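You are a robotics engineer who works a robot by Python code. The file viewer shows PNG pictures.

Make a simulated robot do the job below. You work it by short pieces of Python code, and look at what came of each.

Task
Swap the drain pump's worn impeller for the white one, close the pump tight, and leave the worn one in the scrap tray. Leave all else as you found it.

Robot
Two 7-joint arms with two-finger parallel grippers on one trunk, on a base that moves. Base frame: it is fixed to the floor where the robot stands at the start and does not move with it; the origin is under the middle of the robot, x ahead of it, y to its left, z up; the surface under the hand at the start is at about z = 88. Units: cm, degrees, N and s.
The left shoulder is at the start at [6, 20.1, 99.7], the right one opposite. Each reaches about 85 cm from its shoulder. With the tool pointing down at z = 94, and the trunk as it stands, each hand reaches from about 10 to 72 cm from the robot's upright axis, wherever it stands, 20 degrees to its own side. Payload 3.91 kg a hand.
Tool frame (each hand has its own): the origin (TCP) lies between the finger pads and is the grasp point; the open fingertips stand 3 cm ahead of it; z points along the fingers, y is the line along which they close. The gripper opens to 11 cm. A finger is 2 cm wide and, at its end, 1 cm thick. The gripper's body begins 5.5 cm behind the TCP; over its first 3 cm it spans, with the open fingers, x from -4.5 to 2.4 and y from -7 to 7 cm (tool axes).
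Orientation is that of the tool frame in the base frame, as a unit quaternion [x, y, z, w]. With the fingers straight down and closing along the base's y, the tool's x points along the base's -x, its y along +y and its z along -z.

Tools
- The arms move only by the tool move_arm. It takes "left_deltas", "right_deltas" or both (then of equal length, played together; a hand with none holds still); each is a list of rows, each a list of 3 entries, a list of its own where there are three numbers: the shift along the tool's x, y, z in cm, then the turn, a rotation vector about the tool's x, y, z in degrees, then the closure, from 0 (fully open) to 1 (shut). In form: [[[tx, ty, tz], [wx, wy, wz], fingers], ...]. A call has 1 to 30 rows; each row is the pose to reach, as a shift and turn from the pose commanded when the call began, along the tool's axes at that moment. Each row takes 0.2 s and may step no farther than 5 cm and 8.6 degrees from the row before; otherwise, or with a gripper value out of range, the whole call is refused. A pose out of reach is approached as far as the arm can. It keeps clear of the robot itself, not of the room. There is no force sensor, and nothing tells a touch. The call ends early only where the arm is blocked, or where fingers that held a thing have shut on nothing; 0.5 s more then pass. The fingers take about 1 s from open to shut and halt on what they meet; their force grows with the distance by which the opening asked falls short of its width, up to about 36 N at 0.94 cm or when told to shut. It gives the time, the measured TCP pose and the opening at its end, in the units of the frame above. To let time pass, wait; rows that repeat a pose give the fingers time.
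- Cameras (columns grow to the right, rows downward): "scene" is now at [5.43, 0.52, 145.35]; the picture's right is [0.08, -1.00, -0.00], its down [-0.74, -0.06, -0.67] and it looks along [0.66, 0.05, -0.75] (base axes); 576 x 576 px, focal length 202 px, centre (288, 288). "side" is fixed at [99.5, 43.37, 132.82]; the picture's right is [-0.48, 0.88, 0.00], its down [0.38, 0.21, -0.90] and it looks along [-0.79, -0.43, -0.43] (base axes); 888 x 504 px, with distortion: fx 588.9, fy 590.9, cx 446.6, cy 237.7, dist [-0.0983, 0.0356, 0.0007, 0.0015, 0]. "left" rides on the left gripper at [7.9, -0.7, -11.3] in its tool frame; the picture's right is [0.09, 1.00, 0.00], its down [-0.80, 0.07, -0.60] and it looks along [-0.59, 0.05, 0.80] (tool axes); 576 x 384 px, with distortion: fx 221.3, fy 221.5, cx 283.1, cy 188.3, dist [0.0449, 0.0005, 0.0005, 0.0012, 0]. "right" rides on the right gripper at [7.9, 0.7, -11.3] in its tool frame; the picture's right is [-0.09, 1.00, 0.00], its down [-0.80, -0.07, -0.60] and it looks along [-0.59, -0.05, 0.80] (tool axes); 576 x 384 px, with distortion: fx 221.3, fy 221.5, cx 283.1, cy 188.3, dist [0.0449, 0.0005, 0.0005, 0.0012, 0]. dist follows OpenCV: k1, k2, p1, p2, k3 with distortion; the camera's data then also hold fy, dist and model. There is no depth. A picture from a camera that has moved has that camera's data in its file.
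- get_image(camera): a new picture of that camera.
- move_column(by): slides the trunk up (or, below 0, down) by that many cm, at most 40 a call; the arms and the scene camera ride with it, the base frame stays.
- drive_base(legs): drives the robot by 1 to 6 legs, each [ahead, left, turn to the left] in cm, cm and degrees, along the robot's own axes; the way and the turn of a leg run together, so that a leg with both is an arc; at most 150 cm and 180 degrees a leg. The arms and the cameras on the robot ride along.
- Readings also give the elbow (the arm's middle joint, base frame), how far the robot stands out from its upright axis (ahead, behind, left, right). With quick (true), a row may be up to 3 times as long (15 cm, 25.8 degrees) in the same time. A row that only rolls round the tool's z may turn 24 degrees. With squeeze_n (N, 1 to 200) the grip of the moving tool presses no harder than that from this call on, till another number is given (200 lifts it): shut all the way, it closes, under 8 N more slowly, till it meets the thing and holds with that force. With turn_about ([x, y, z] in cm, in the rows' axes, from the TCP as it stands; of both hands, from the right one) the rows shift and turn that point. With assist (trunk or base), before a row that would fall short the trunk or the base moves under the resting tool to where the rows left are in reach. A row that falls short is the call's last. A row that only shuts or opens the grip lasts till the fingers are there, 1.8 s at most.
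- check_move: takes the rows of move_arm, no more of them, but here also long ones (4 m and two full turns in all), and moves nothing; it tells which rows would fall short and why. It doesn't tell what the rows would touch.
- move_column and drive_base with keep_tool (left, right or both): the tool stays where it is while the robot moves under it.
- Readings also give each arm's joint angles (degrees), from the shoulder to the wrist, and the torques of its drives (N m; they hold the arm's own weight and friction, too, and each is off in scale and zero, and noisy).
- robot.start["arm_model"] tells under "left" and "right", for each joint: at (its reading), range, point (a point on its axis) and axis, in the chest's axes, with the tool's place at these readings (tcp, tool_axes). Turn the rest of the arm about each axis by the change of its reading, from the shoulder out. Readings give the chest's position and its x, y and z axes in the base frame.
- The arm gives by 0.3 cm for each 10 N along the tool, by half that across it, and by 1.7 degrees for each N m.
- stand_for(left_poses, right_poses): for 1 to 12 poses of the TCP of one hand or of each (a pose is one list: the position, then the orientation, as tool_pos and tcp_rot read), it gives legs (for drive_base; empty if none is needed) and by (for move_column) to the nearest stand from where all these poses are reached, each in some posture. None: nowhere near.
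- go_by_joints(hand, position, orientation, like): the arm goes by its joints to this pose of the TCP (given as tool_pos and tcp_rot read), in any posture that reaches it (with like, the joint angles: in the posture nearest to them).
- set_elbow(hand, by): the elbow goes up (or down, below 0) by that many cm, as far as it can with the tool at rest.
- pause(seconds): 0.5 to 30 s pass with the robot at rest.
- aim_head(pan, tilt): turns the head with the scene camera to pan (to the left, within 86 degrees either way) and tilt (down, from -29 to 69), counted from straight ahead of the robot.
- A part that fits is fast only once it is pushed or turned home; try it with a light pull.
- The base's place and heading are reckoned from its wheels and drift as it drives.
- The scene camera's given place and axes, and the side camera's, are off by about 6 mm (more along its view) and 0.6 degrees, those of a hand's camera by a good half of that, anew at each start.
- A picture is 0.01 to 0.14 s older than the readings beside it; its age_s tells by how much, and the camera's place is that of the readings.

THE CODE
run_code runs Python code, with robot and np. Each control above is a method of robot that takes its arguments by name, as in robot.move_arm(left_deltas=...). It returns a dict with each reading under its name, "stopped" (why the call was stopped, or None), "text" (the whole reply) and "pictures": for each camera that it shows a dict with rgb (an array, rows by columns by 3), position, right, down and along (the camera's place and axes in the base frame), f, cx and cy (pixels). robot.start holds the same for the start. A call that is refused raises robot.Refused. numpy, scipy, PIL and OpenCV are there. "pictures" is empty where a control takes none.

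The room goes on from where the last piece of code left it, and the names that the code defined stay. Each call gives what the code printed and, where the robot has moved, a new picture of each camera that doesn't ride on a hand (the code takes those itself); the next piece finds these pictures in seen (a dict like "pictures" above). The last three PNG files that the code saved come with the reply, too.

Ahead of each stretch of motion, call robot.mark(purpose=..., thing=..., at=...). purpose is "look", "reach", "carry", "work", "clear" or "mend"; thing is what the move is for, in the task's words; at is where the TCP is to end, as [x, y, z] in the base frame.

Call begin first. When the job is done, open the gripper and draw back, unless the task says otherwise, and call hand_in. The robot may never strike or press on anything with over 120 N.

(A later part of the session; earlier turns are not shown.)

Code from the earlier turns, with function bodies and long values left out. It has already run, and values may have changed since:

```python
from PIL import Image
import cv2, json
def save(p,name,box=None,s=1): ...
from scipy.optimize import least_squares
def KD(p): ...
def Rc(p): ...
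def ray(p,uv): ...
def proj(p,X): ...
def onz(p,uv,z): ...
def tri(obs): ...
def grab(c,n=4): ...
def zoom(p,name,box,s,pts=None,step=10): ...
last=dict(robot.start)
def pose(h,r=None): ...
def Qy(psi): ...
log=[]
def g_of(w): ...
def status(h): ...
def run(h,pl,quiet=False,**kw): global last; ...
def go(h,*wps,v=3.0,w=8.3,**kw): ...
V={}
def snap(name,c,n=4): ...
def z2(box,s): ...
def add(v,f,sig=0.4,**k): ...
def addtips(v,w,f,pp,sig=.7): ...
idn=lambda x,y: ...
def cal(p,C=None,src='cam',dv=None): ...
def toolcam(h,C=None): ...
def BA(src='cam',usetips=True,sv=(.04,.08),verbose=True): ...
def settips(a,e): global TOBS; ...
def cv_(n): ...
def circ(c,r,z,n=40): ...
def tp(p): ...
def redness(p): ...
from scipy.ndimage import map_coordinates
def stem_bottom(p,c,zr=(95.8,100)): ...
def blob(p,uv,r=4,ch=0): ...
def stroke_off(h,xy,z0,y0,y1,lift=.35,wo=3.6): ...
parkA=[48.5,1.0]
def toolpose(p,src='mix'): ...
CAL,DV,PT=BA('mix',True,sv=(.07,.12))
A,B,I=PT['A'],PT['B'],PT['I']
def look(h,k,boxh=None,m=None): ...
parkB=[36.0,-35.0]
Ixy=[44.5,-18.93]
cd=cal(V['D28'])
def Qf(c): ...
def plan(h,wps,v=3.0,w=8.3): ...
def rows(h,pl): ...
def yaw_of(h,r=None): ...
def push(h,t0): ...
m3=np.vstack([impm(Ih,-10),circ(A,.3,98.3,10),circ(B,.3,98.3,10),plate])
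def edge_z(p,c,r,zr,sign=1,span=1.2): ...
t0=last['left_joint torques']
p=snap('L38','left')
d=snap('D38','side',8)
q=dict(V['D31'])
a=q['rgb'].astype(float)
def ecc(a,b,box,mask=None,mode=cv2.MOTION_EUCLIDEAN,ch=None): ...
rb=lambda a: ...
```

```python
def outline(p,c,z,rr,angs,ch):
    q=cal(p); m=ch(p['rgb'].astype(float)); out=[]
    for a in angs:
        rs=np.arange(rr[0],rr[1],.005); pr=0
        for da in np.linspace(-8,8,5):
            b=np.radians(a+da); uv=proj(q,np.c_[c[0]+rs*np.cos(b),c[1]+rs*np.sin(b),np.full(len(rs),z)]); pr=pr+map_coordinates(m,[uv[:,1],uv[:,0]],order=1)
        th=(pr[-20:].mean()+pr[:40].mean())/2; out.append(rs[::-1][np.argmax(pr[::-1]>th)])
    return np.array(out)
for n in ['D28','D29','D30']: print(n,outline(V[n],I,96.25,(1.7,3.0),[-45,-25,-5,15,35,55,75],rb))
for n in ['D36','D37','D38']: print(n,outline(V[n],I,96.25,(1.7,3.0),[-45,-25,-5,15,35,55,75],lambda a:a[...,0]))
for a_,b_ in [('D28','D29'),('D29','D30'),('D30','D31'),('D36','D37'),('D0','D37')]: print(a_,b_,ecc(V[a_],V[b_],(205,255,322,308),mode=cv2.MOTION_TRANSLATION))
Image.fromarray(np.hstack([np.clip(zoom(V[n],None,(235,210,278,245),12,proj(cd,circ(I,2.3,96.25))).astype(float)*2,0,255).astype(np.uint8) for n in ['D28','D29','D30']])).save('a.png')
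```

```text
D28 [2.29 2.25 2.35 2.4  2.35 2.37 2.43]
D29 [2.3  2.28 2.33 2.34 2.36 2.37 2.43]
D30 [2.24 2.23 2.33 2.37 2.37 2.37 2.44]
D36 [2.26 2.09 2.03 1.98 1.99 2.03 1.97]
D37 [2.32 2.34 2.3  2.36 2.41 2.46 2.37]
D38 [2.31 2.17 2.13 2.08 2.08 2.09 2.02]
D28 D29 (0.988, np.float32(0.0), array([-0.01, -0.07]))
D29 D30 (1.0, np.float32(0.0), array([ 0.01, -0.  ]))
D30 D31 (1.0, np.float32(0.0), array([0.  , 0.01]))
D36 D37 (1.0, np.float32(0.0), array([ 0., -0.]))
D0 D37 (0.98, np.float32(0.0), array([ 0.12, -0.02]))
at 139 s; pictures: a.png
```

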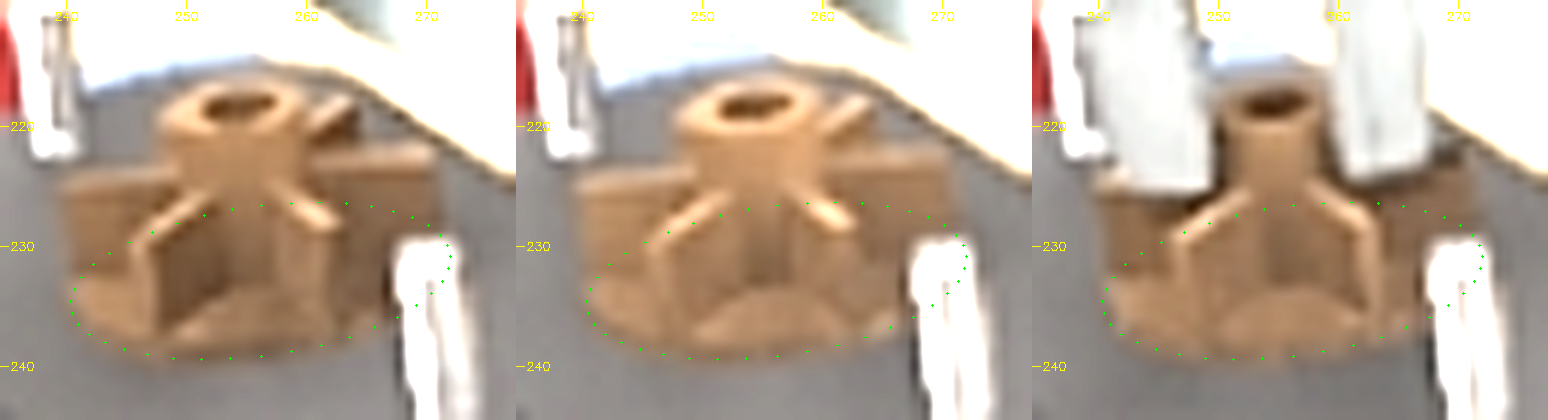

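```python
robot.mark(purpose='work',thing="white impeller (lift clear and press home again)",at=[44.0,-18.49,100.7])
go('left',dict(z=102.9,n=3))
go('left',dict(z=101.9,n=3)); F=push('left',t0); print('F',F)
if F<6:
    go('left',dict(z=100.65,n=4)); print('F',push('left',t0))
    d=snap('D39','side',8); print(edge_z(d,I,2.3,(95.5,97)))
    go('left',dict(z=99.35,n=3),dict(n=2)); print('F',push('left',t0))
p=snap('L40','left'); d=snap('D40','side',8); print(tp(p),blob(p,(284.5,167.6),(9,6.5)),edge_z(d,I,2.3,(95.5,97)))
zoom(p,'a.png',(200,70,370,210),7,proj(cal(p),m3))
zoom(d,'b.png',(215,185,305,260),12,proj(cal(d),m3))
```

```text
left t 140.1 pos [43.87, -18.4, 102.9] cmd [ 44.   -18.49 102.9 ] yaw -40.0 roterr [ 0.04  0.19 -0.1 ] open 1.46 
   q [-48.1, 47.1, 4.3, 68.3, -20.1, 66.6, 17.2] tau [-5.44, -15.4, 0.81, -6.8, 0.11, -0.34, -0.14] chest [0.17, -0.19, 99.7] stop None
left t 141.0 pos [43.87, -18.38, 101.9] cmd [ 44.   -18.49 101.9 ] yaw -40.0 roterr [ 0.04  0.19 -0.1 ] open 1.46 
   q [-47.9, 47.3, 4.1, 69.7, -20.2, 65.0, 17.5] tau [-4.81, -16.8, 1.22, -6.28, 0.1, -0.48, -0.07] chest [0.18, -0.19, 99.7] stop None
F -0.8
left t 142.6 pos [43.89, -18.42, 100.69] cmd [ 44.   -18.49 100.65] yaw -40.0 roterr [-0.08 -0.14 -0.12] open 1.46 
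   q [-47.7, 47.7, 3.9, 71.4, -20.4, 62.8, 18.0] tau [-4.28, -14.51, 0.62, -5.72, 0.17, 0.07, -0.14] chest [0.17, -0.2, 99.71] stop None
F 3.5
96.23
left t 143.7 pos [43.87, -18.4, 100.67] cmd [ 44.   -18.49  99.35] yaw -40.0 roterr [-0.56 -0.47 -0.18] open 1.46 
   q [-47.6, 47.6, 3.9, 71.8, -20.6, 61.9, 18.1] tau [-1.5, -1.79, -1.1, 1.98, 0.48, 0.5, -0.05] chest [-0.02, -0.08, 99.76] stop None
F 35.0
[ 43.94 -18.38 100.68] [284.61 167.57] 96.215
at 144 s; pictures: scene, side, a.png, b.png
```

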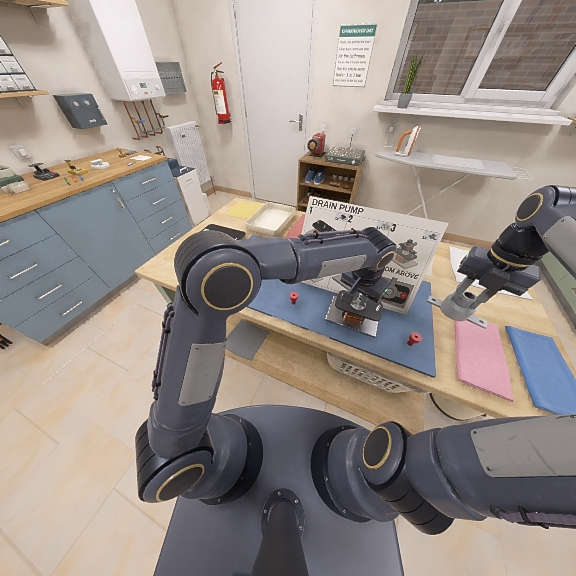

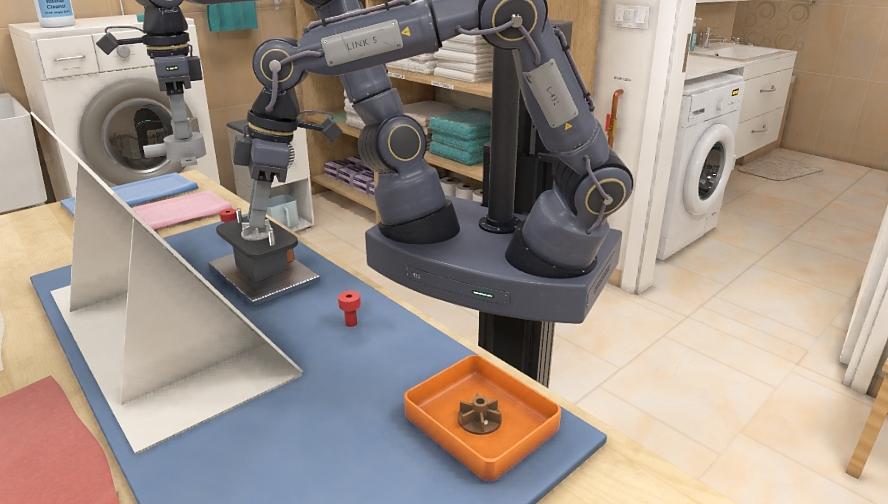

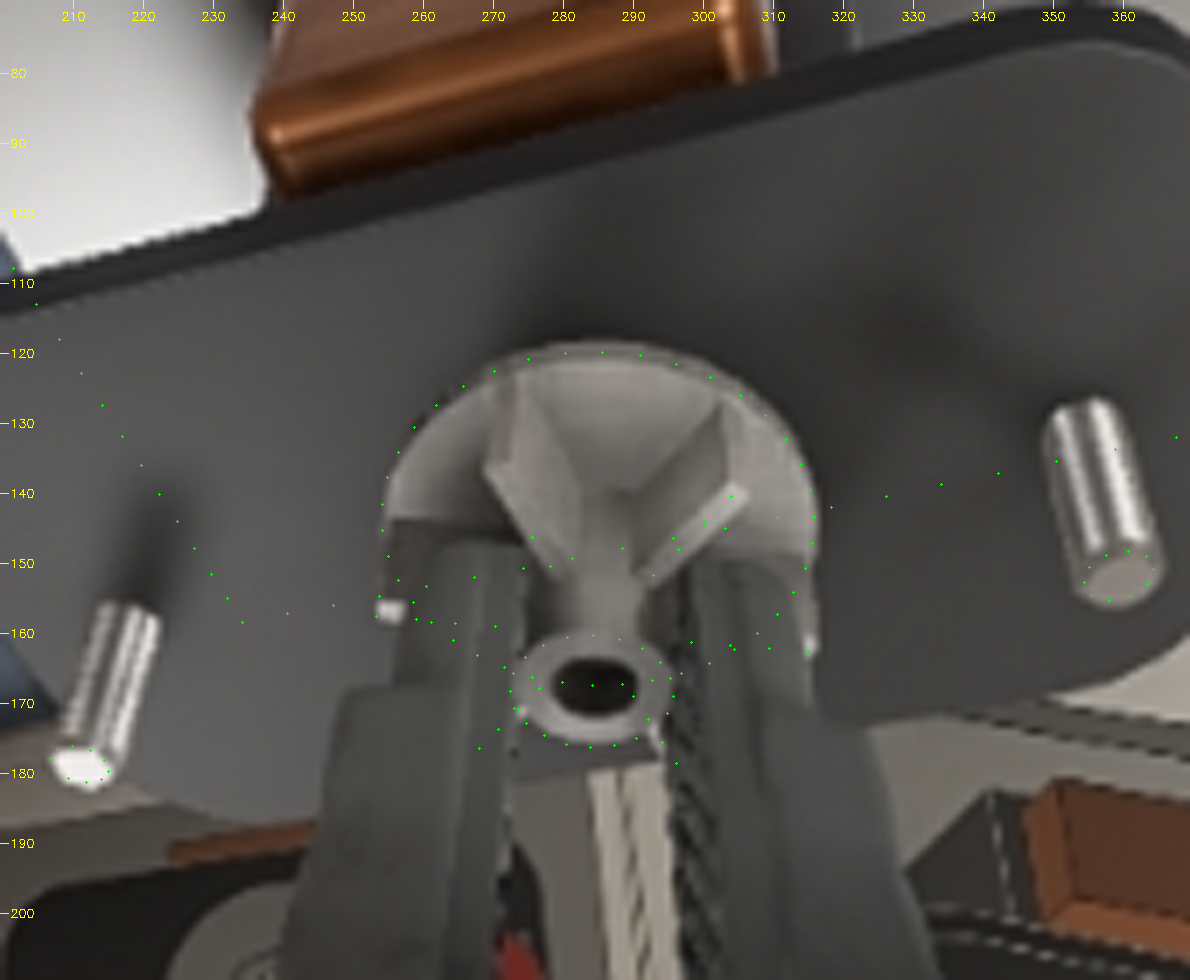

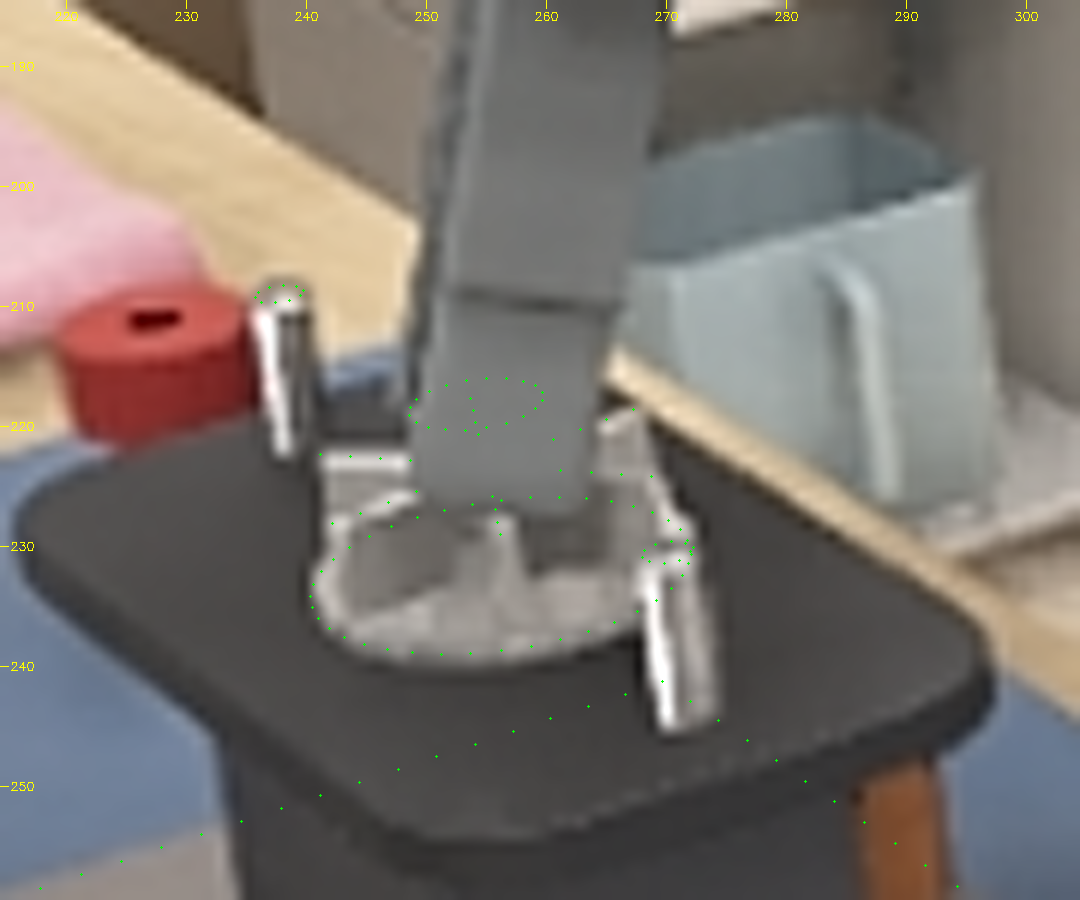

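```python
robot.mark(purpose='clear',thing="white impeller",at=[44.0,-18.49,104.5])
go('left',dict(z=100.6,n=2),dict(g=g_of(4.6)),dict(z=104.5,n=2))
p=snap('L41','left'); d=snap('D41','side',8); print(edge_z(d,I,2.3,(95.5,97)))
zoom(p,'a.png',(200,50,370,190),7,proj(cal(p),m3))
zoom(d,'b.png',(215,185,305,260),12,proj(cal(d),m3))
robot.mark(purpose='reach',thing="pump's left red nut",at=parkA+[95.2])
pl=plan('left',[dict(p=[46,-11,106],yaw=25,tilt=0),dict(p=[48.3,0,103.5],yaw=108),dict(p=parkA+[99],yaw=125)])
run('left',pl)
p=snap('L42','left'); d=snap('D42','side'); print(tp(p))
zoom(p,'c.png',(200,70,370,210),6)
uv=blob(p,(285,143),9); print(uv,onz(cal(p),uv,93.38))
```

```text
left t 145.5 pos [43.87, -18.39, 104.52] cmd [ 44.   -18.49 104.5 ] yaw -40.0 roterr [ 0.05  0.17 -0.24] open 4.54 
   q [-48.4, 46.7, 4.4, 66.1, -19.7, 69.3, 16.7] tau [-4.92, -15.41, 1.45, -6.86, 0.14, -0.49, -0.12] chest [0.19, -0.1, 99.65] stop None
96.265
left t 150.4 pos [48.3, 1.1, 98.9] cmd [48.5  1.  99. ] yaw 125.0 roterr [ 0.05  0.1  -0.03] open 4.54 
   q [-50.0, 42.4, -32.5, 78.7, 3.0, 71.9, 146.9] tau [-5.44, -14.19, -1.16, -5.95, 0.09, -0.25, -0.03] chest [0.21, -0.07, 99.68] stop None
[48.29  1.17 98.93]
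[283.15 143.55] [48.46  1.15 93.38]
at 150 s; pictures: scene, side, a.png, b.png, c.png
```

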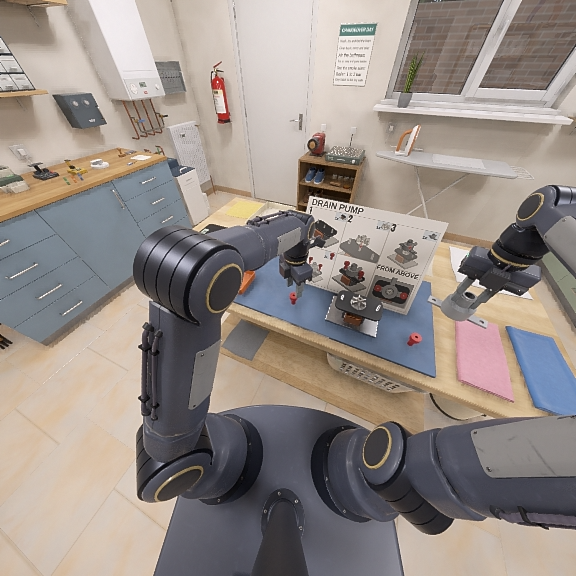

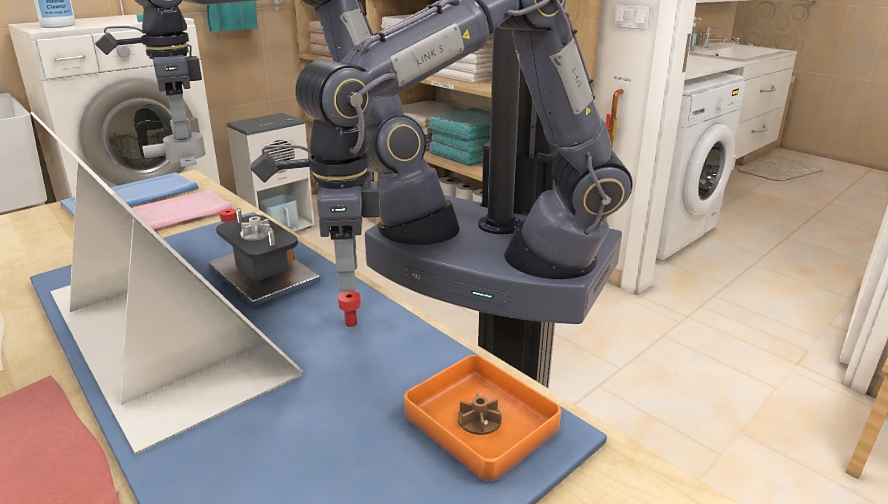

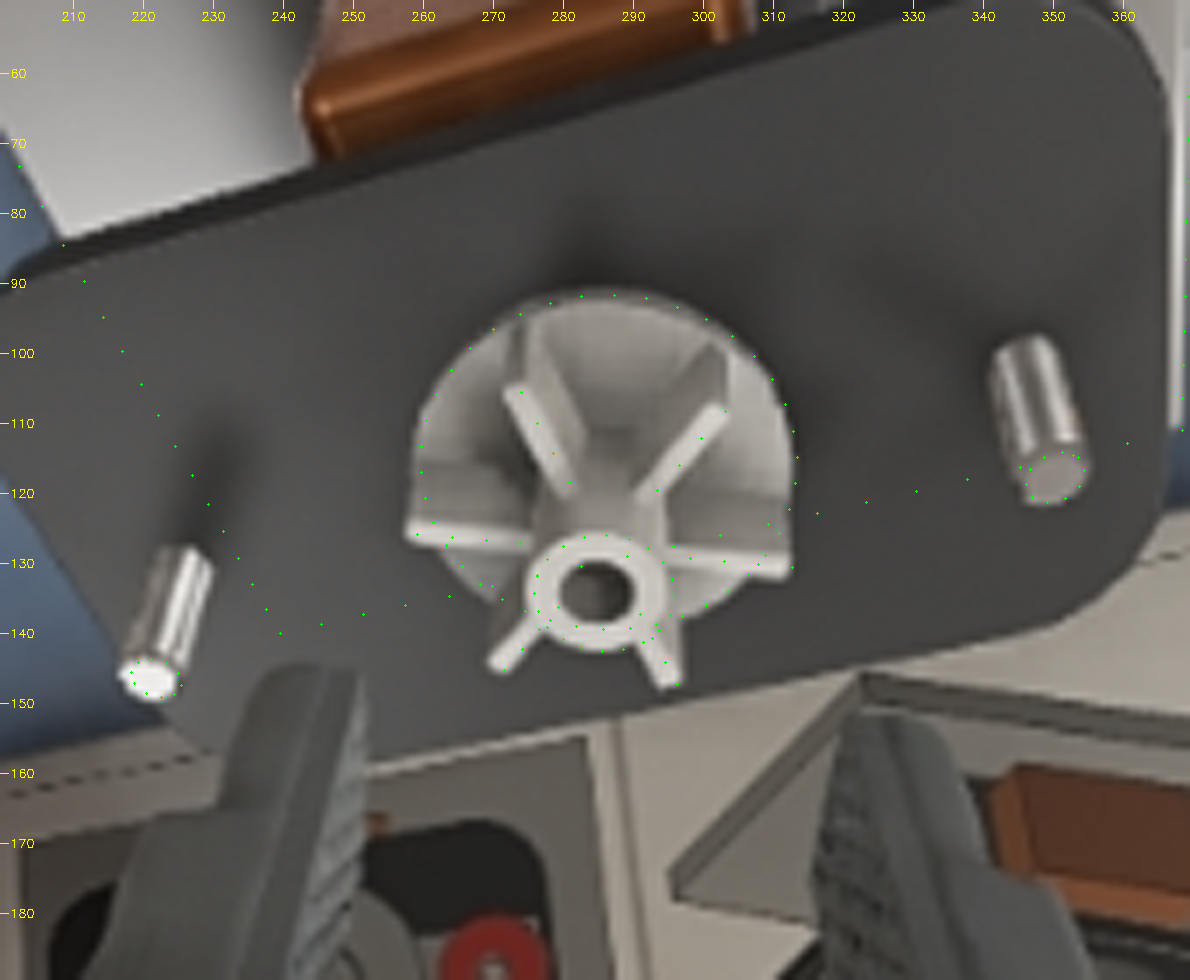

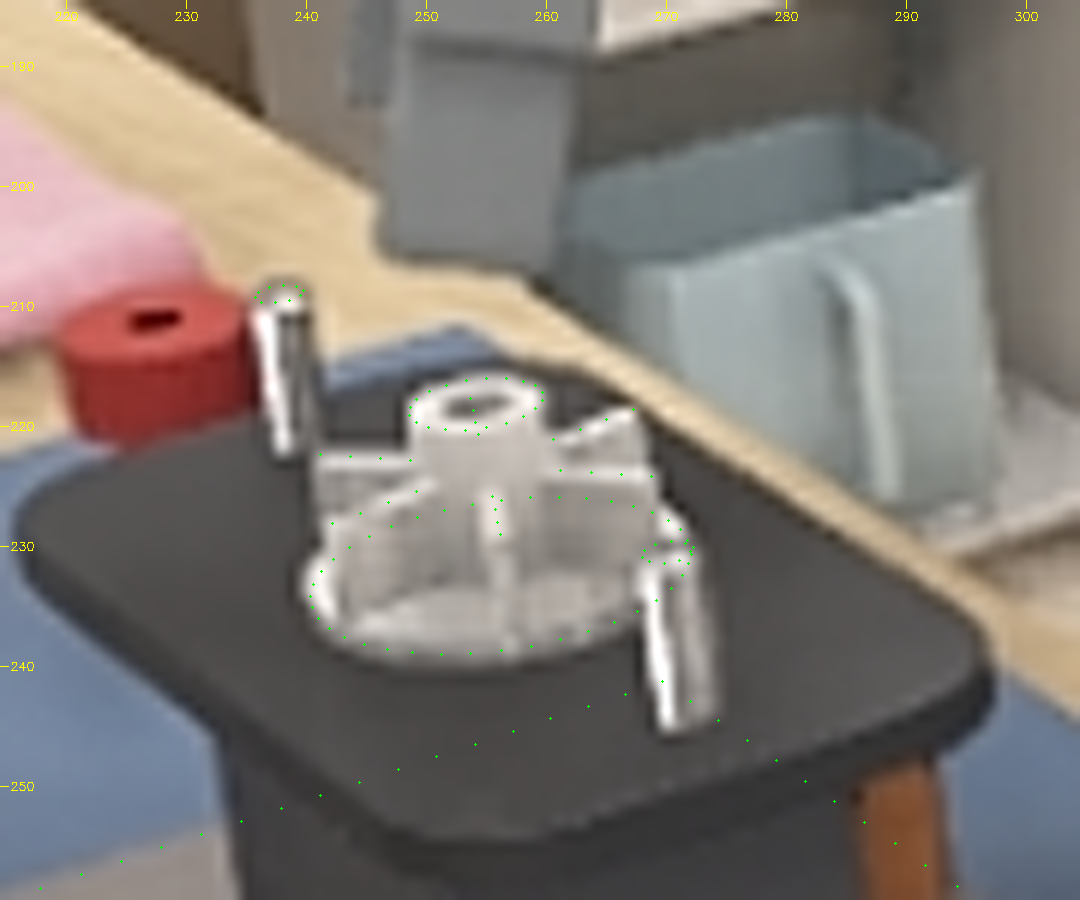

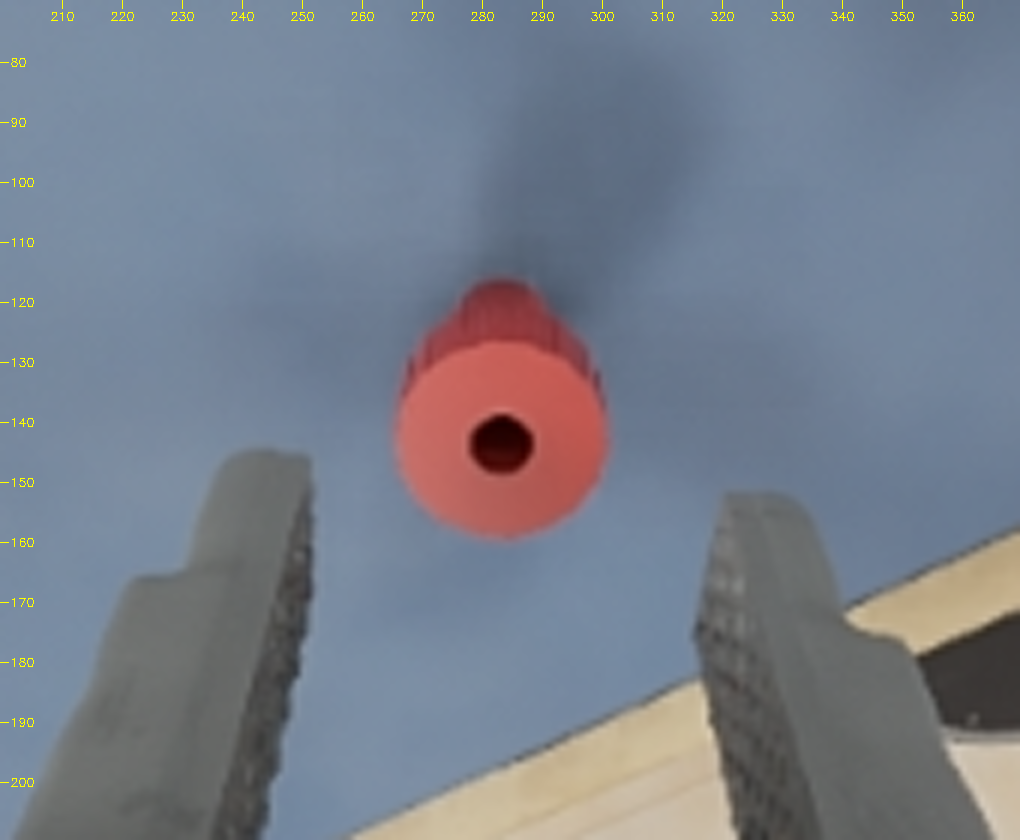

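```python
robot.mark(purpose='carry',thing="pump's cover",at=Ixy+[102.65])
go('right',dict(p=[43.6,-22,108.8],yaw=159),dict(p=Ixy+[107],yaw=161),dict(z=105.2,n=3))
p=snap('R43','right'); d=snap('D43','side'); print(tp(p),tp(V['R27']))
Image.fromarray(np.hstack([zoom(V[n],None,(190,35,380,220),4) for n in ['R27','R43']])).save('a.png')
Image.fromarray(np.hstack([zoom(V[n],None,(200,170,305,260),7) for n in ['D27','D43']])).save('b.png')
T=cv2.MOTION_TRANSLATION
for nm,box in [('plateFL',(188,52,215,75)),('plateFR',(340,33,365,58)),('holeA',(213,137,233,155)),('holeB',(342,124,362,143))]: print(nm,ecc(V['R27'],p,box,mode=T))
print('side outlet',ecc(V['D27'],d,(203,205,226,222),mode=T),'ear',ecc(V['D27'],d,(260,218,282,229),mode=T))
```

```text
right t 153.2 pos [44.52, -18.93, 105.3] cmd [ 44.5  -18.93 105.2 ] yaw 161.0 roterr [ 0.25  0.08 -0.  ] open 2.91 
   q [6.5, 18.0, 27.6, 89.0, -27.0, 83.3, -135.3] tau [-2.09, -11.29, 2.93, -6.22, -0.04, -0.15, -0.03] chest [0.14, -0.03, 99.64] stop None
[ 44.49 -18.88 105.31] [ 44.38 -18.96 105.27]
plateFL (0.965, np.float32(0.0), array([ 1.9 , -2.45]))
plateFR (0.991, np.float32(0.0), array([ 2.23, -1.99]))
holeA (0.993, np.float32(0.0), array([-0.08, -0.02]))
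holeB (0.987, np.float32(0.0), array([-0.14, -0.04]))
side outlet (0.969, np.float32(0.0), array([ 1.03, -0.06])) ear (0.779, np.float32(0.0), array([ 1.35, -0.61]))
at 153 s; pictures: scene, side, a.png, b.png
```

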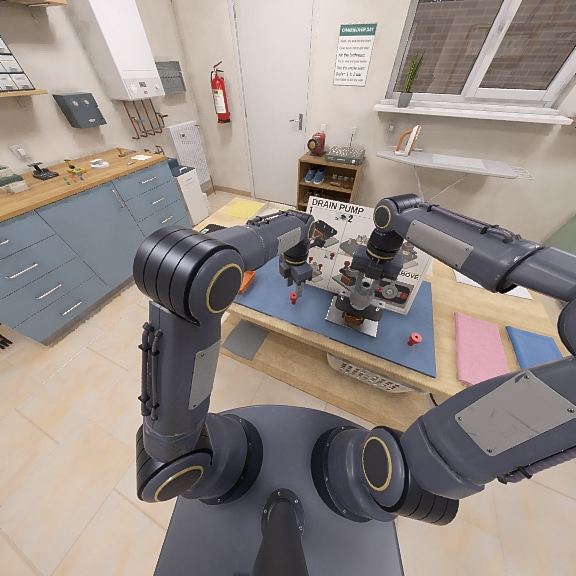

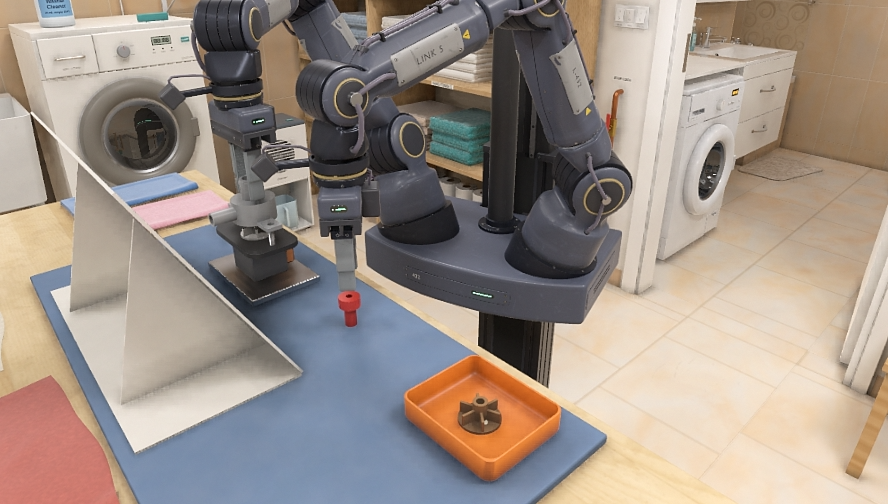

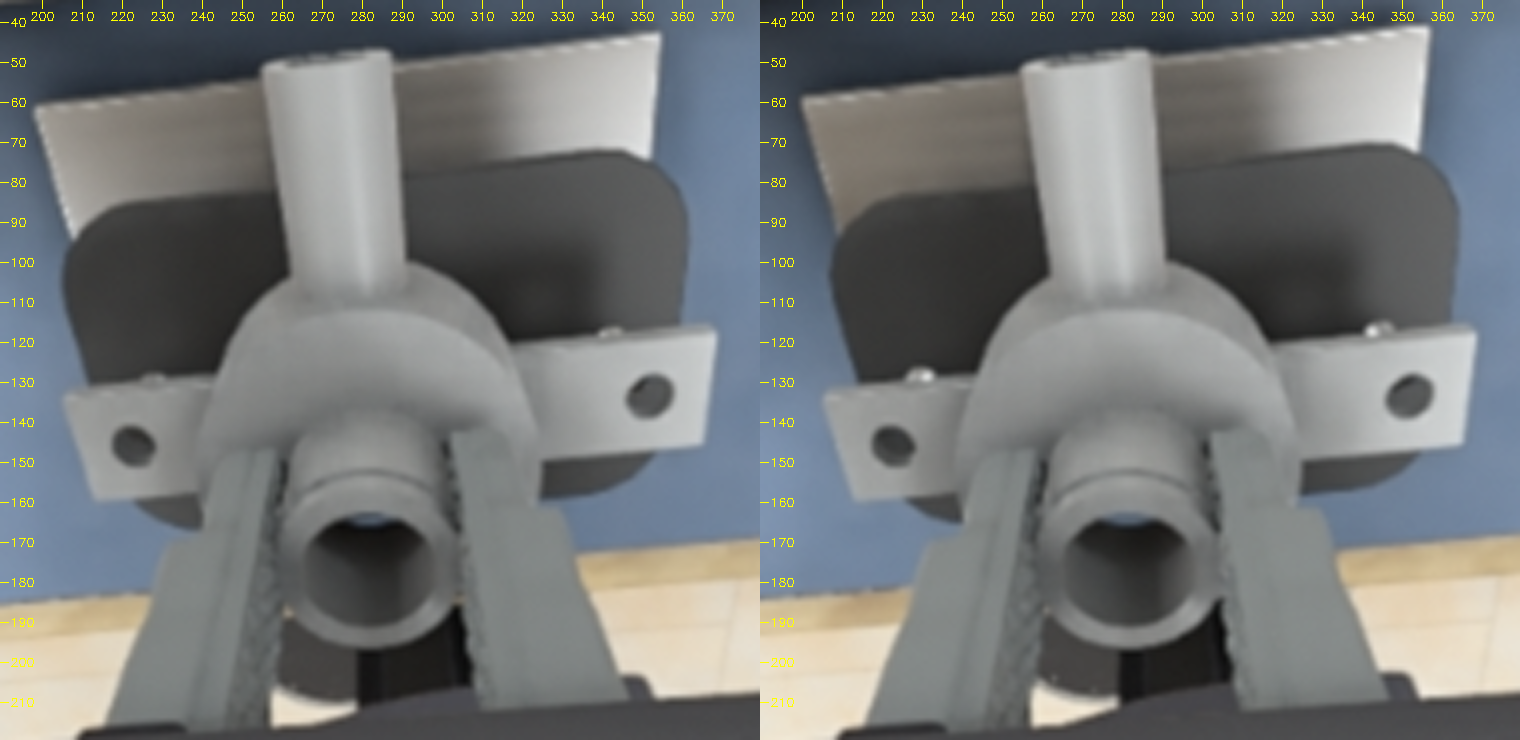

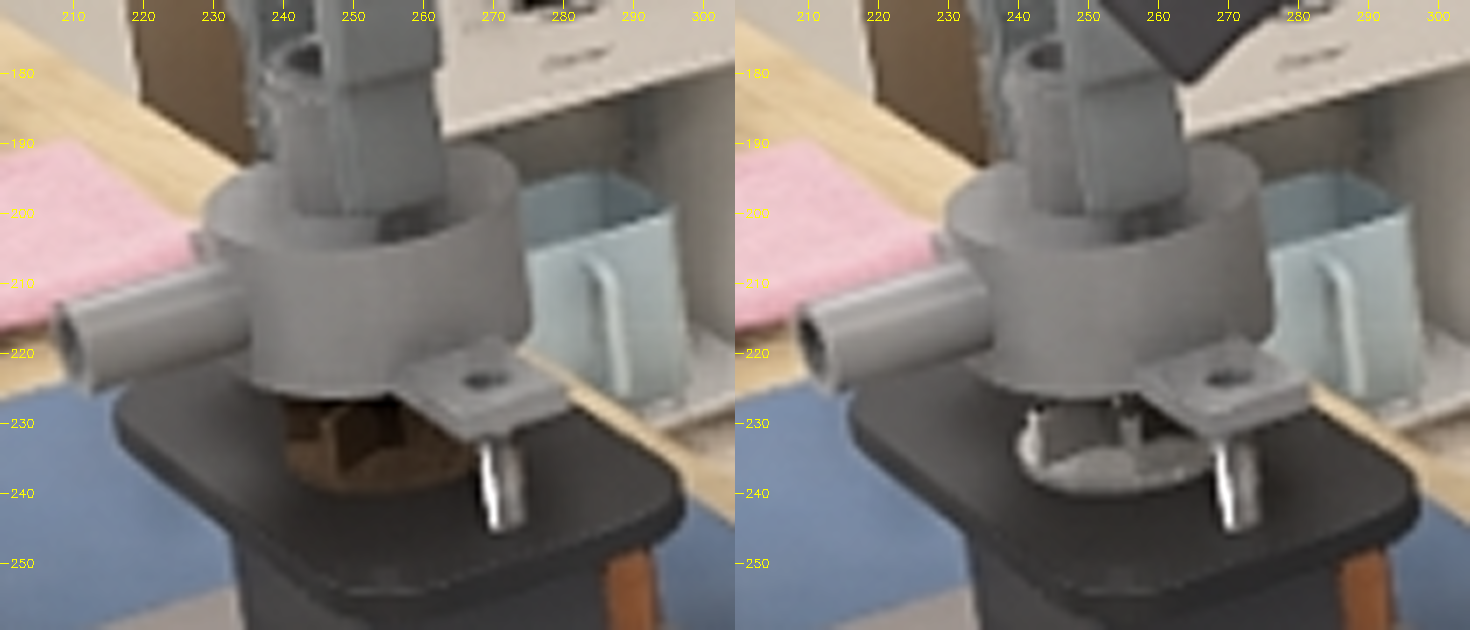

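```python
def loc(p,obs,sv=(.08,.14),verbose=True):
    X=np.array([o[0] for o in obs],float); U=np.array([o[1] for o in obs],float)
    f=lambda dv:np.r_[((proj(cal(p,dv=dv),X)-U)/.35).ravel(),dv[:3]/sv[0],dv[3:]/sv[1]]
    s=least_squares(f,np.zeros(6)); q=cal(p,dv=s.x)
    tc=toolcam(p['cam']); Qm=Rc(q).T@Rc(tc); t=q['position']-Qm@tc['position']
    if verbose: print('loc',s.x,'res',np.round(proj(q,X)-U,1).tolist(),'tcp',t)
    return q,t,Qm
At=np.r_[A[:2],98.3]; Bt=np.r_[B[:2],98.3]
f=z2((190,40),4)
q26,t26,Q26=loc(V['R26'],[(PT['pFL'],f(5,102)),(PT['pFR'],f(694,21)),(At,f(115,459)),(Bt,f(668,409))])
hA=blob(V['R43'],(222.8,145.6),8); hB=blob(V['R43'],(352,133.5),8); print(hA,hB)
HA=onz(q26,hA,96.65); HB=onz(q26,hB,96.65); print('seated',HA-A,HB-B)
hAt=Q26.T@(HA-t26); hBt=Q26.T@(HB-t26)
u=np.array([np.cos(np.radians(-19)),np.sin(np.radians(-19)),0])
f=z2((190,35),4)
for n,o in [('R27',[(35,107),(661,32),(153,373),(610,327)]),('R43',[(42,98),(670,24),(161,367),(619,321)])]:
    q,t,Qm=loc(V[n],[(PT['pFL'],f(*o[0])),(PT['pFR'],f(*o[1])),(np.r_[A[:2],96.15]+.38*u,f(*o[2])),(np.r_[B[:2],96.15]+.38*u,f(*o[3]))])
    a_,b_=t+Qm@hAt,t+Qm@hBt
    print(n,a_-At,b_-Bt,'side px',(proj(cd,a_)[0]-[200,170]+.5)*7-.5,'ideal',(proj(cd,np.r_[A[:2],a_[2]])[0]-[200,170]+.5)*7-.5)
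```

```text
loc [ 0.06  0.    0.01 -0.12 -0.02  0.07] res [[-0.0, -0.1], [0.1, -0.2], [0.1, 0.3], [-0.2, -0.1]] tcp [ 44.56 -18.94 102.8 ]
[222.88 145.96] [351.89 133.57]
seated [-0.03  0.02 -4.3 ] [-0.05 -0.07 -4.32]
loc [ 0.11 -0.03  0.08 -0.15  0.02  0.07] res [[-0.2, -0.0], [0.1, -0.1], [-0.1, 0.1], [0.1, -0.0]] tcp [ 44.52 -19.   105.33]
R27 [-0.06 -0.04  0.88] [-0.1  -0.12  0.88] side px [489.18 385.16] ideal [488.42 386.72]
loc [ 0.04  0.04  0.09 -0.02  0.05 -0.01] res [[-0.2, 0.1], [0.3, -0.0], [-0.2, -0.1], [-0.0, 0.1]] tcp [ 44.54 -18.83 105.4 ]
R43 [-0.09  0.16  0.97] [-0.11  0.07  0.93] side px [497.04 382.68] ideal [487.88 382.77]
at 153 s; pictures: none, as the robot has not moved
```

```python
t0=last['right_joint torques']
Ixy2=[44.58,-19.04]
go('right',dict(p=Ixy2+[104.9],n=2),dict(z=104.1,n=3)); F=push('right',t0); print('F',F)
if F<6:
    go('right',dict(z=102.4,n=4)); print('F',push('right',t0))
p=snap('R44','right'); d=snap('D44','side'); print(tp(p))
Image.fromarray(np.hstack([zoom(V[n],None,(190,35,380,220),4) for n in ['R26','R44']])).save('a.png')
Image.fromarray(np.hstack([zoom(V[n],None,(200,170,305,260),7) for n in ['D26','D44']])).save('b.png')
print('side outlet',ecc(V['D26'],d,(208,224,232,245),mode=T),'ear',ecc(V['D26'],d,(258,238,286,252),mode=T))
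```

```text
right t 154.5 pos [44.51, -18.93, 104.22] cmd [ 44.58 -19.04 104.1 ] yaw 161.0 roterr [ 0.24  0.08 -0.11] open 2.91 
   q [6.9, 18.4, 27.3, 90.3, -27.4, 81.5, -135.2] tau [-2.11, -10.96, 2.83, -6.0, -0.08, -0.16, 0.0] chest [0.14, -0.03, 99.64] stop None
F 0.8
right t 155.6 pos [44.54, -18.98, 102.72] cmd [ 44.58 -19.04 102.4 ] yaw 161.0 roterr [ 0.11 -0.02 -0.  ] open 2.91 
   q [7.4, 19.0, 26.9, 92.4, -28.0, 78.8, -134.7] tau [-1.5, -9.58, 1.48, -4.51, -0.29, -0.18, -0.03] chest [0.1, -0.0, 99.65] stop None
F 5.3
[ 44.5  -18.89 102.72]
side outlet (0.967, np.float32(0.0), array([-0.01,  0.25])) ear (0.988, np.float32(0.0), array([-0.02,  0.16]))
at 156 s; pictures: scene, side, a.png, b.png
```

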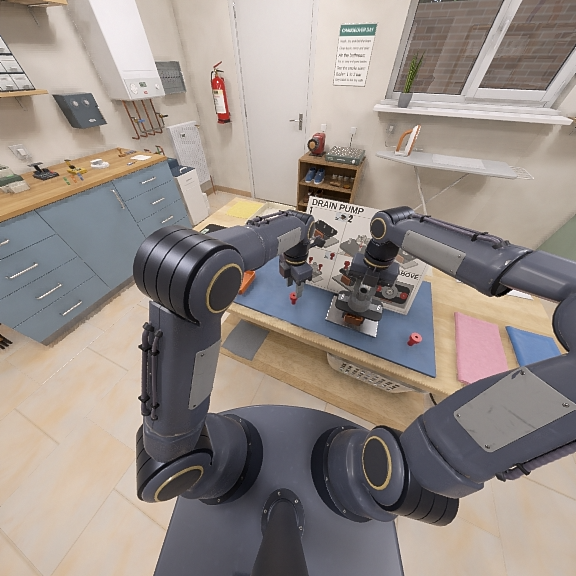

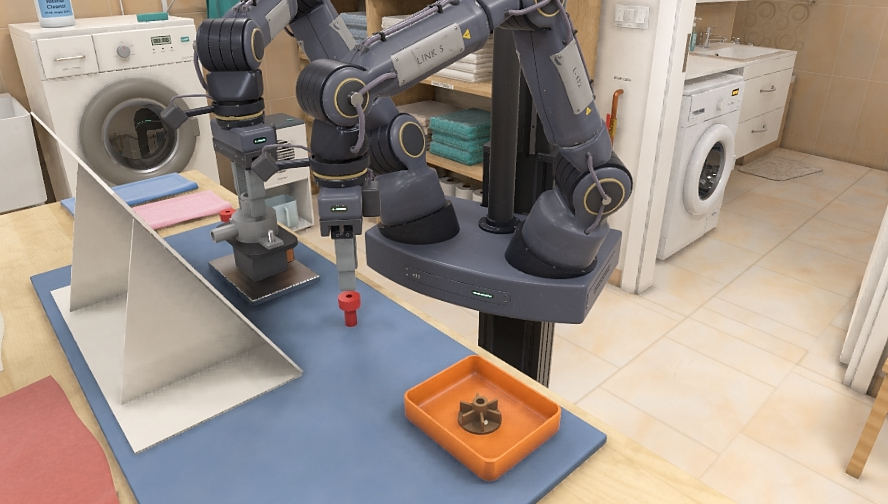

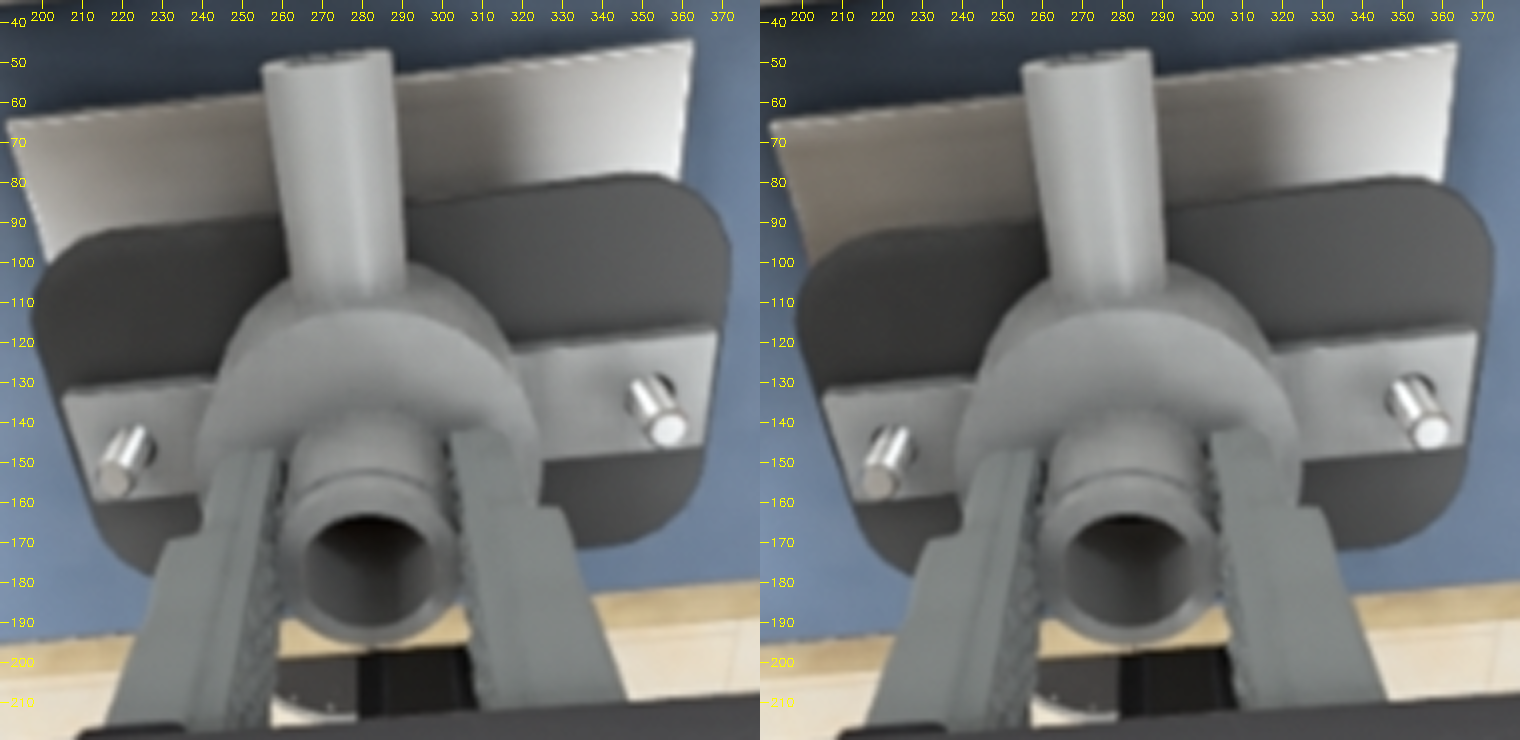

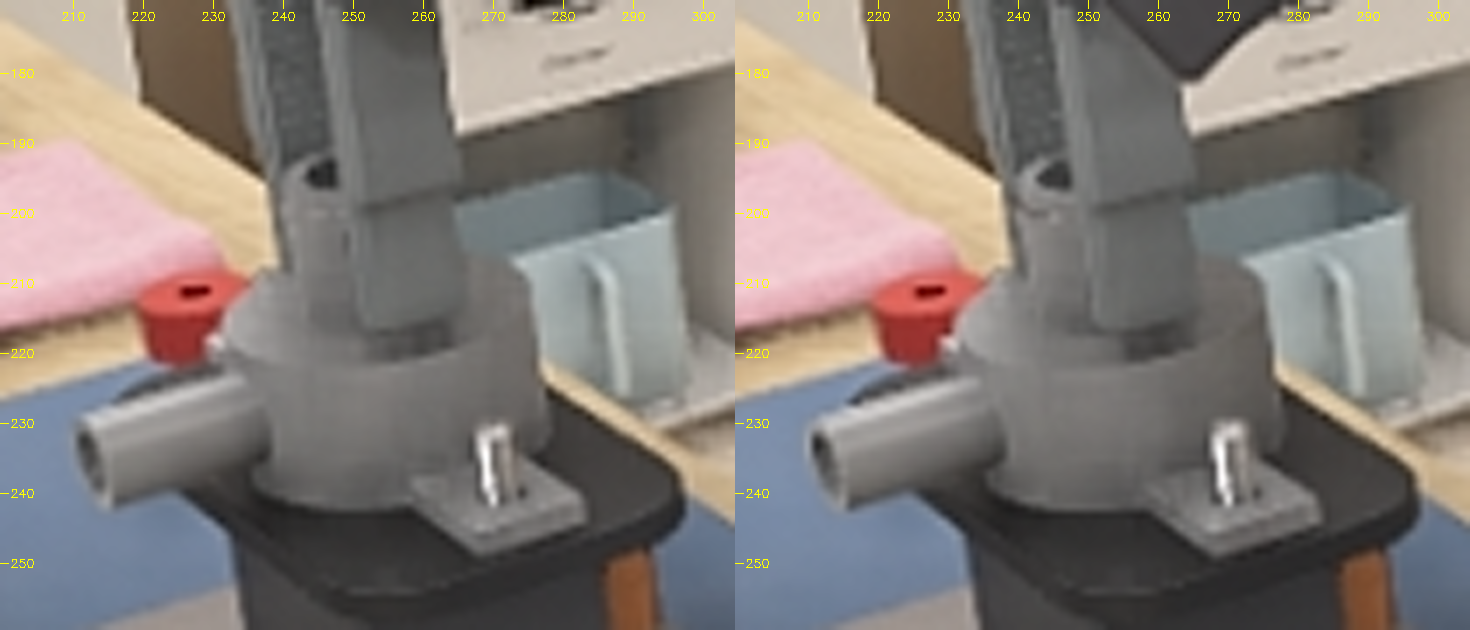

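```python
robot.mark(purpose='clear',thing="pump's cover",at=Ixy2+[106.8])
go('right',dict(z=102.58),dict(g=g_of(4.6)),dict(z=106.8,n=2))
p=snap('R45','right'); d=snap('D45','side')
zoom(p,'c.png',(190,35,380,200),6)
robot.mark(purpose='reach',thing="pump's right red nut",at=parkB+[95.1])
go('right',dict(p=[41,-25.5,107],yaw=157),dict(p=[36.8,-33.5,103.5],yaw=151),dict(p=parkB+[98.5],yaw=150,n=3))
p=snap('R46','right'); print(tp(p),tp(V['R24']))
for n in ['R24','R46']:
    uv=blob(V[n],(282,143),9); X=onz(cal(V[n]),uv,93.33); print(uv,X,X-tp(V[n]))
zoom(p,'a.png',(200,70,370,210),6)
```

```text
right t 157.4 pos [44.63, -18.99, 106.97] cmd [ 44.58 -19.04 106.8 ] yaw 161.0 roterr [ 0.11 -0.02 -0.  ] open 4.64 
   q [5.9, 17.5, 27.8, 86.5, -26.7, 86.0, -135.8] tau [-2.37, -10.24, 2.78, -5.68, -0.15, -0.13, 0.04] chest [0.14, -0.03, 99.64] stop None
right t 159.8 pos [35.94, -35.05, 98.58] cmd [ 36.  -35.   98.5] yaw 150.0 roterr [ 0.17  0.19 -0.02] open 4.64 
   q [26.4, 2.3, 13.1, 107.3, -21.6, 67.2, -155.4] tau [-0.86, -8.38, 1.81, -5.66, -0.16, -0.19, 0.05] chest [0.1, -0.05, 99.64] stop None
[ 35.95 -35.01  98.57] [ 35.91 -34.94  98.64]
[281.78 143.03] [ 35.94 -34.98  93.33] [ 0.02 -0.04 -5.31]
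[282.02 143.1 ] [ 35.96 -35.06  93.33] [ 0.01 -0.05 -5.24]
at 160 s; pictures: scene, side, c.png, a.png
```

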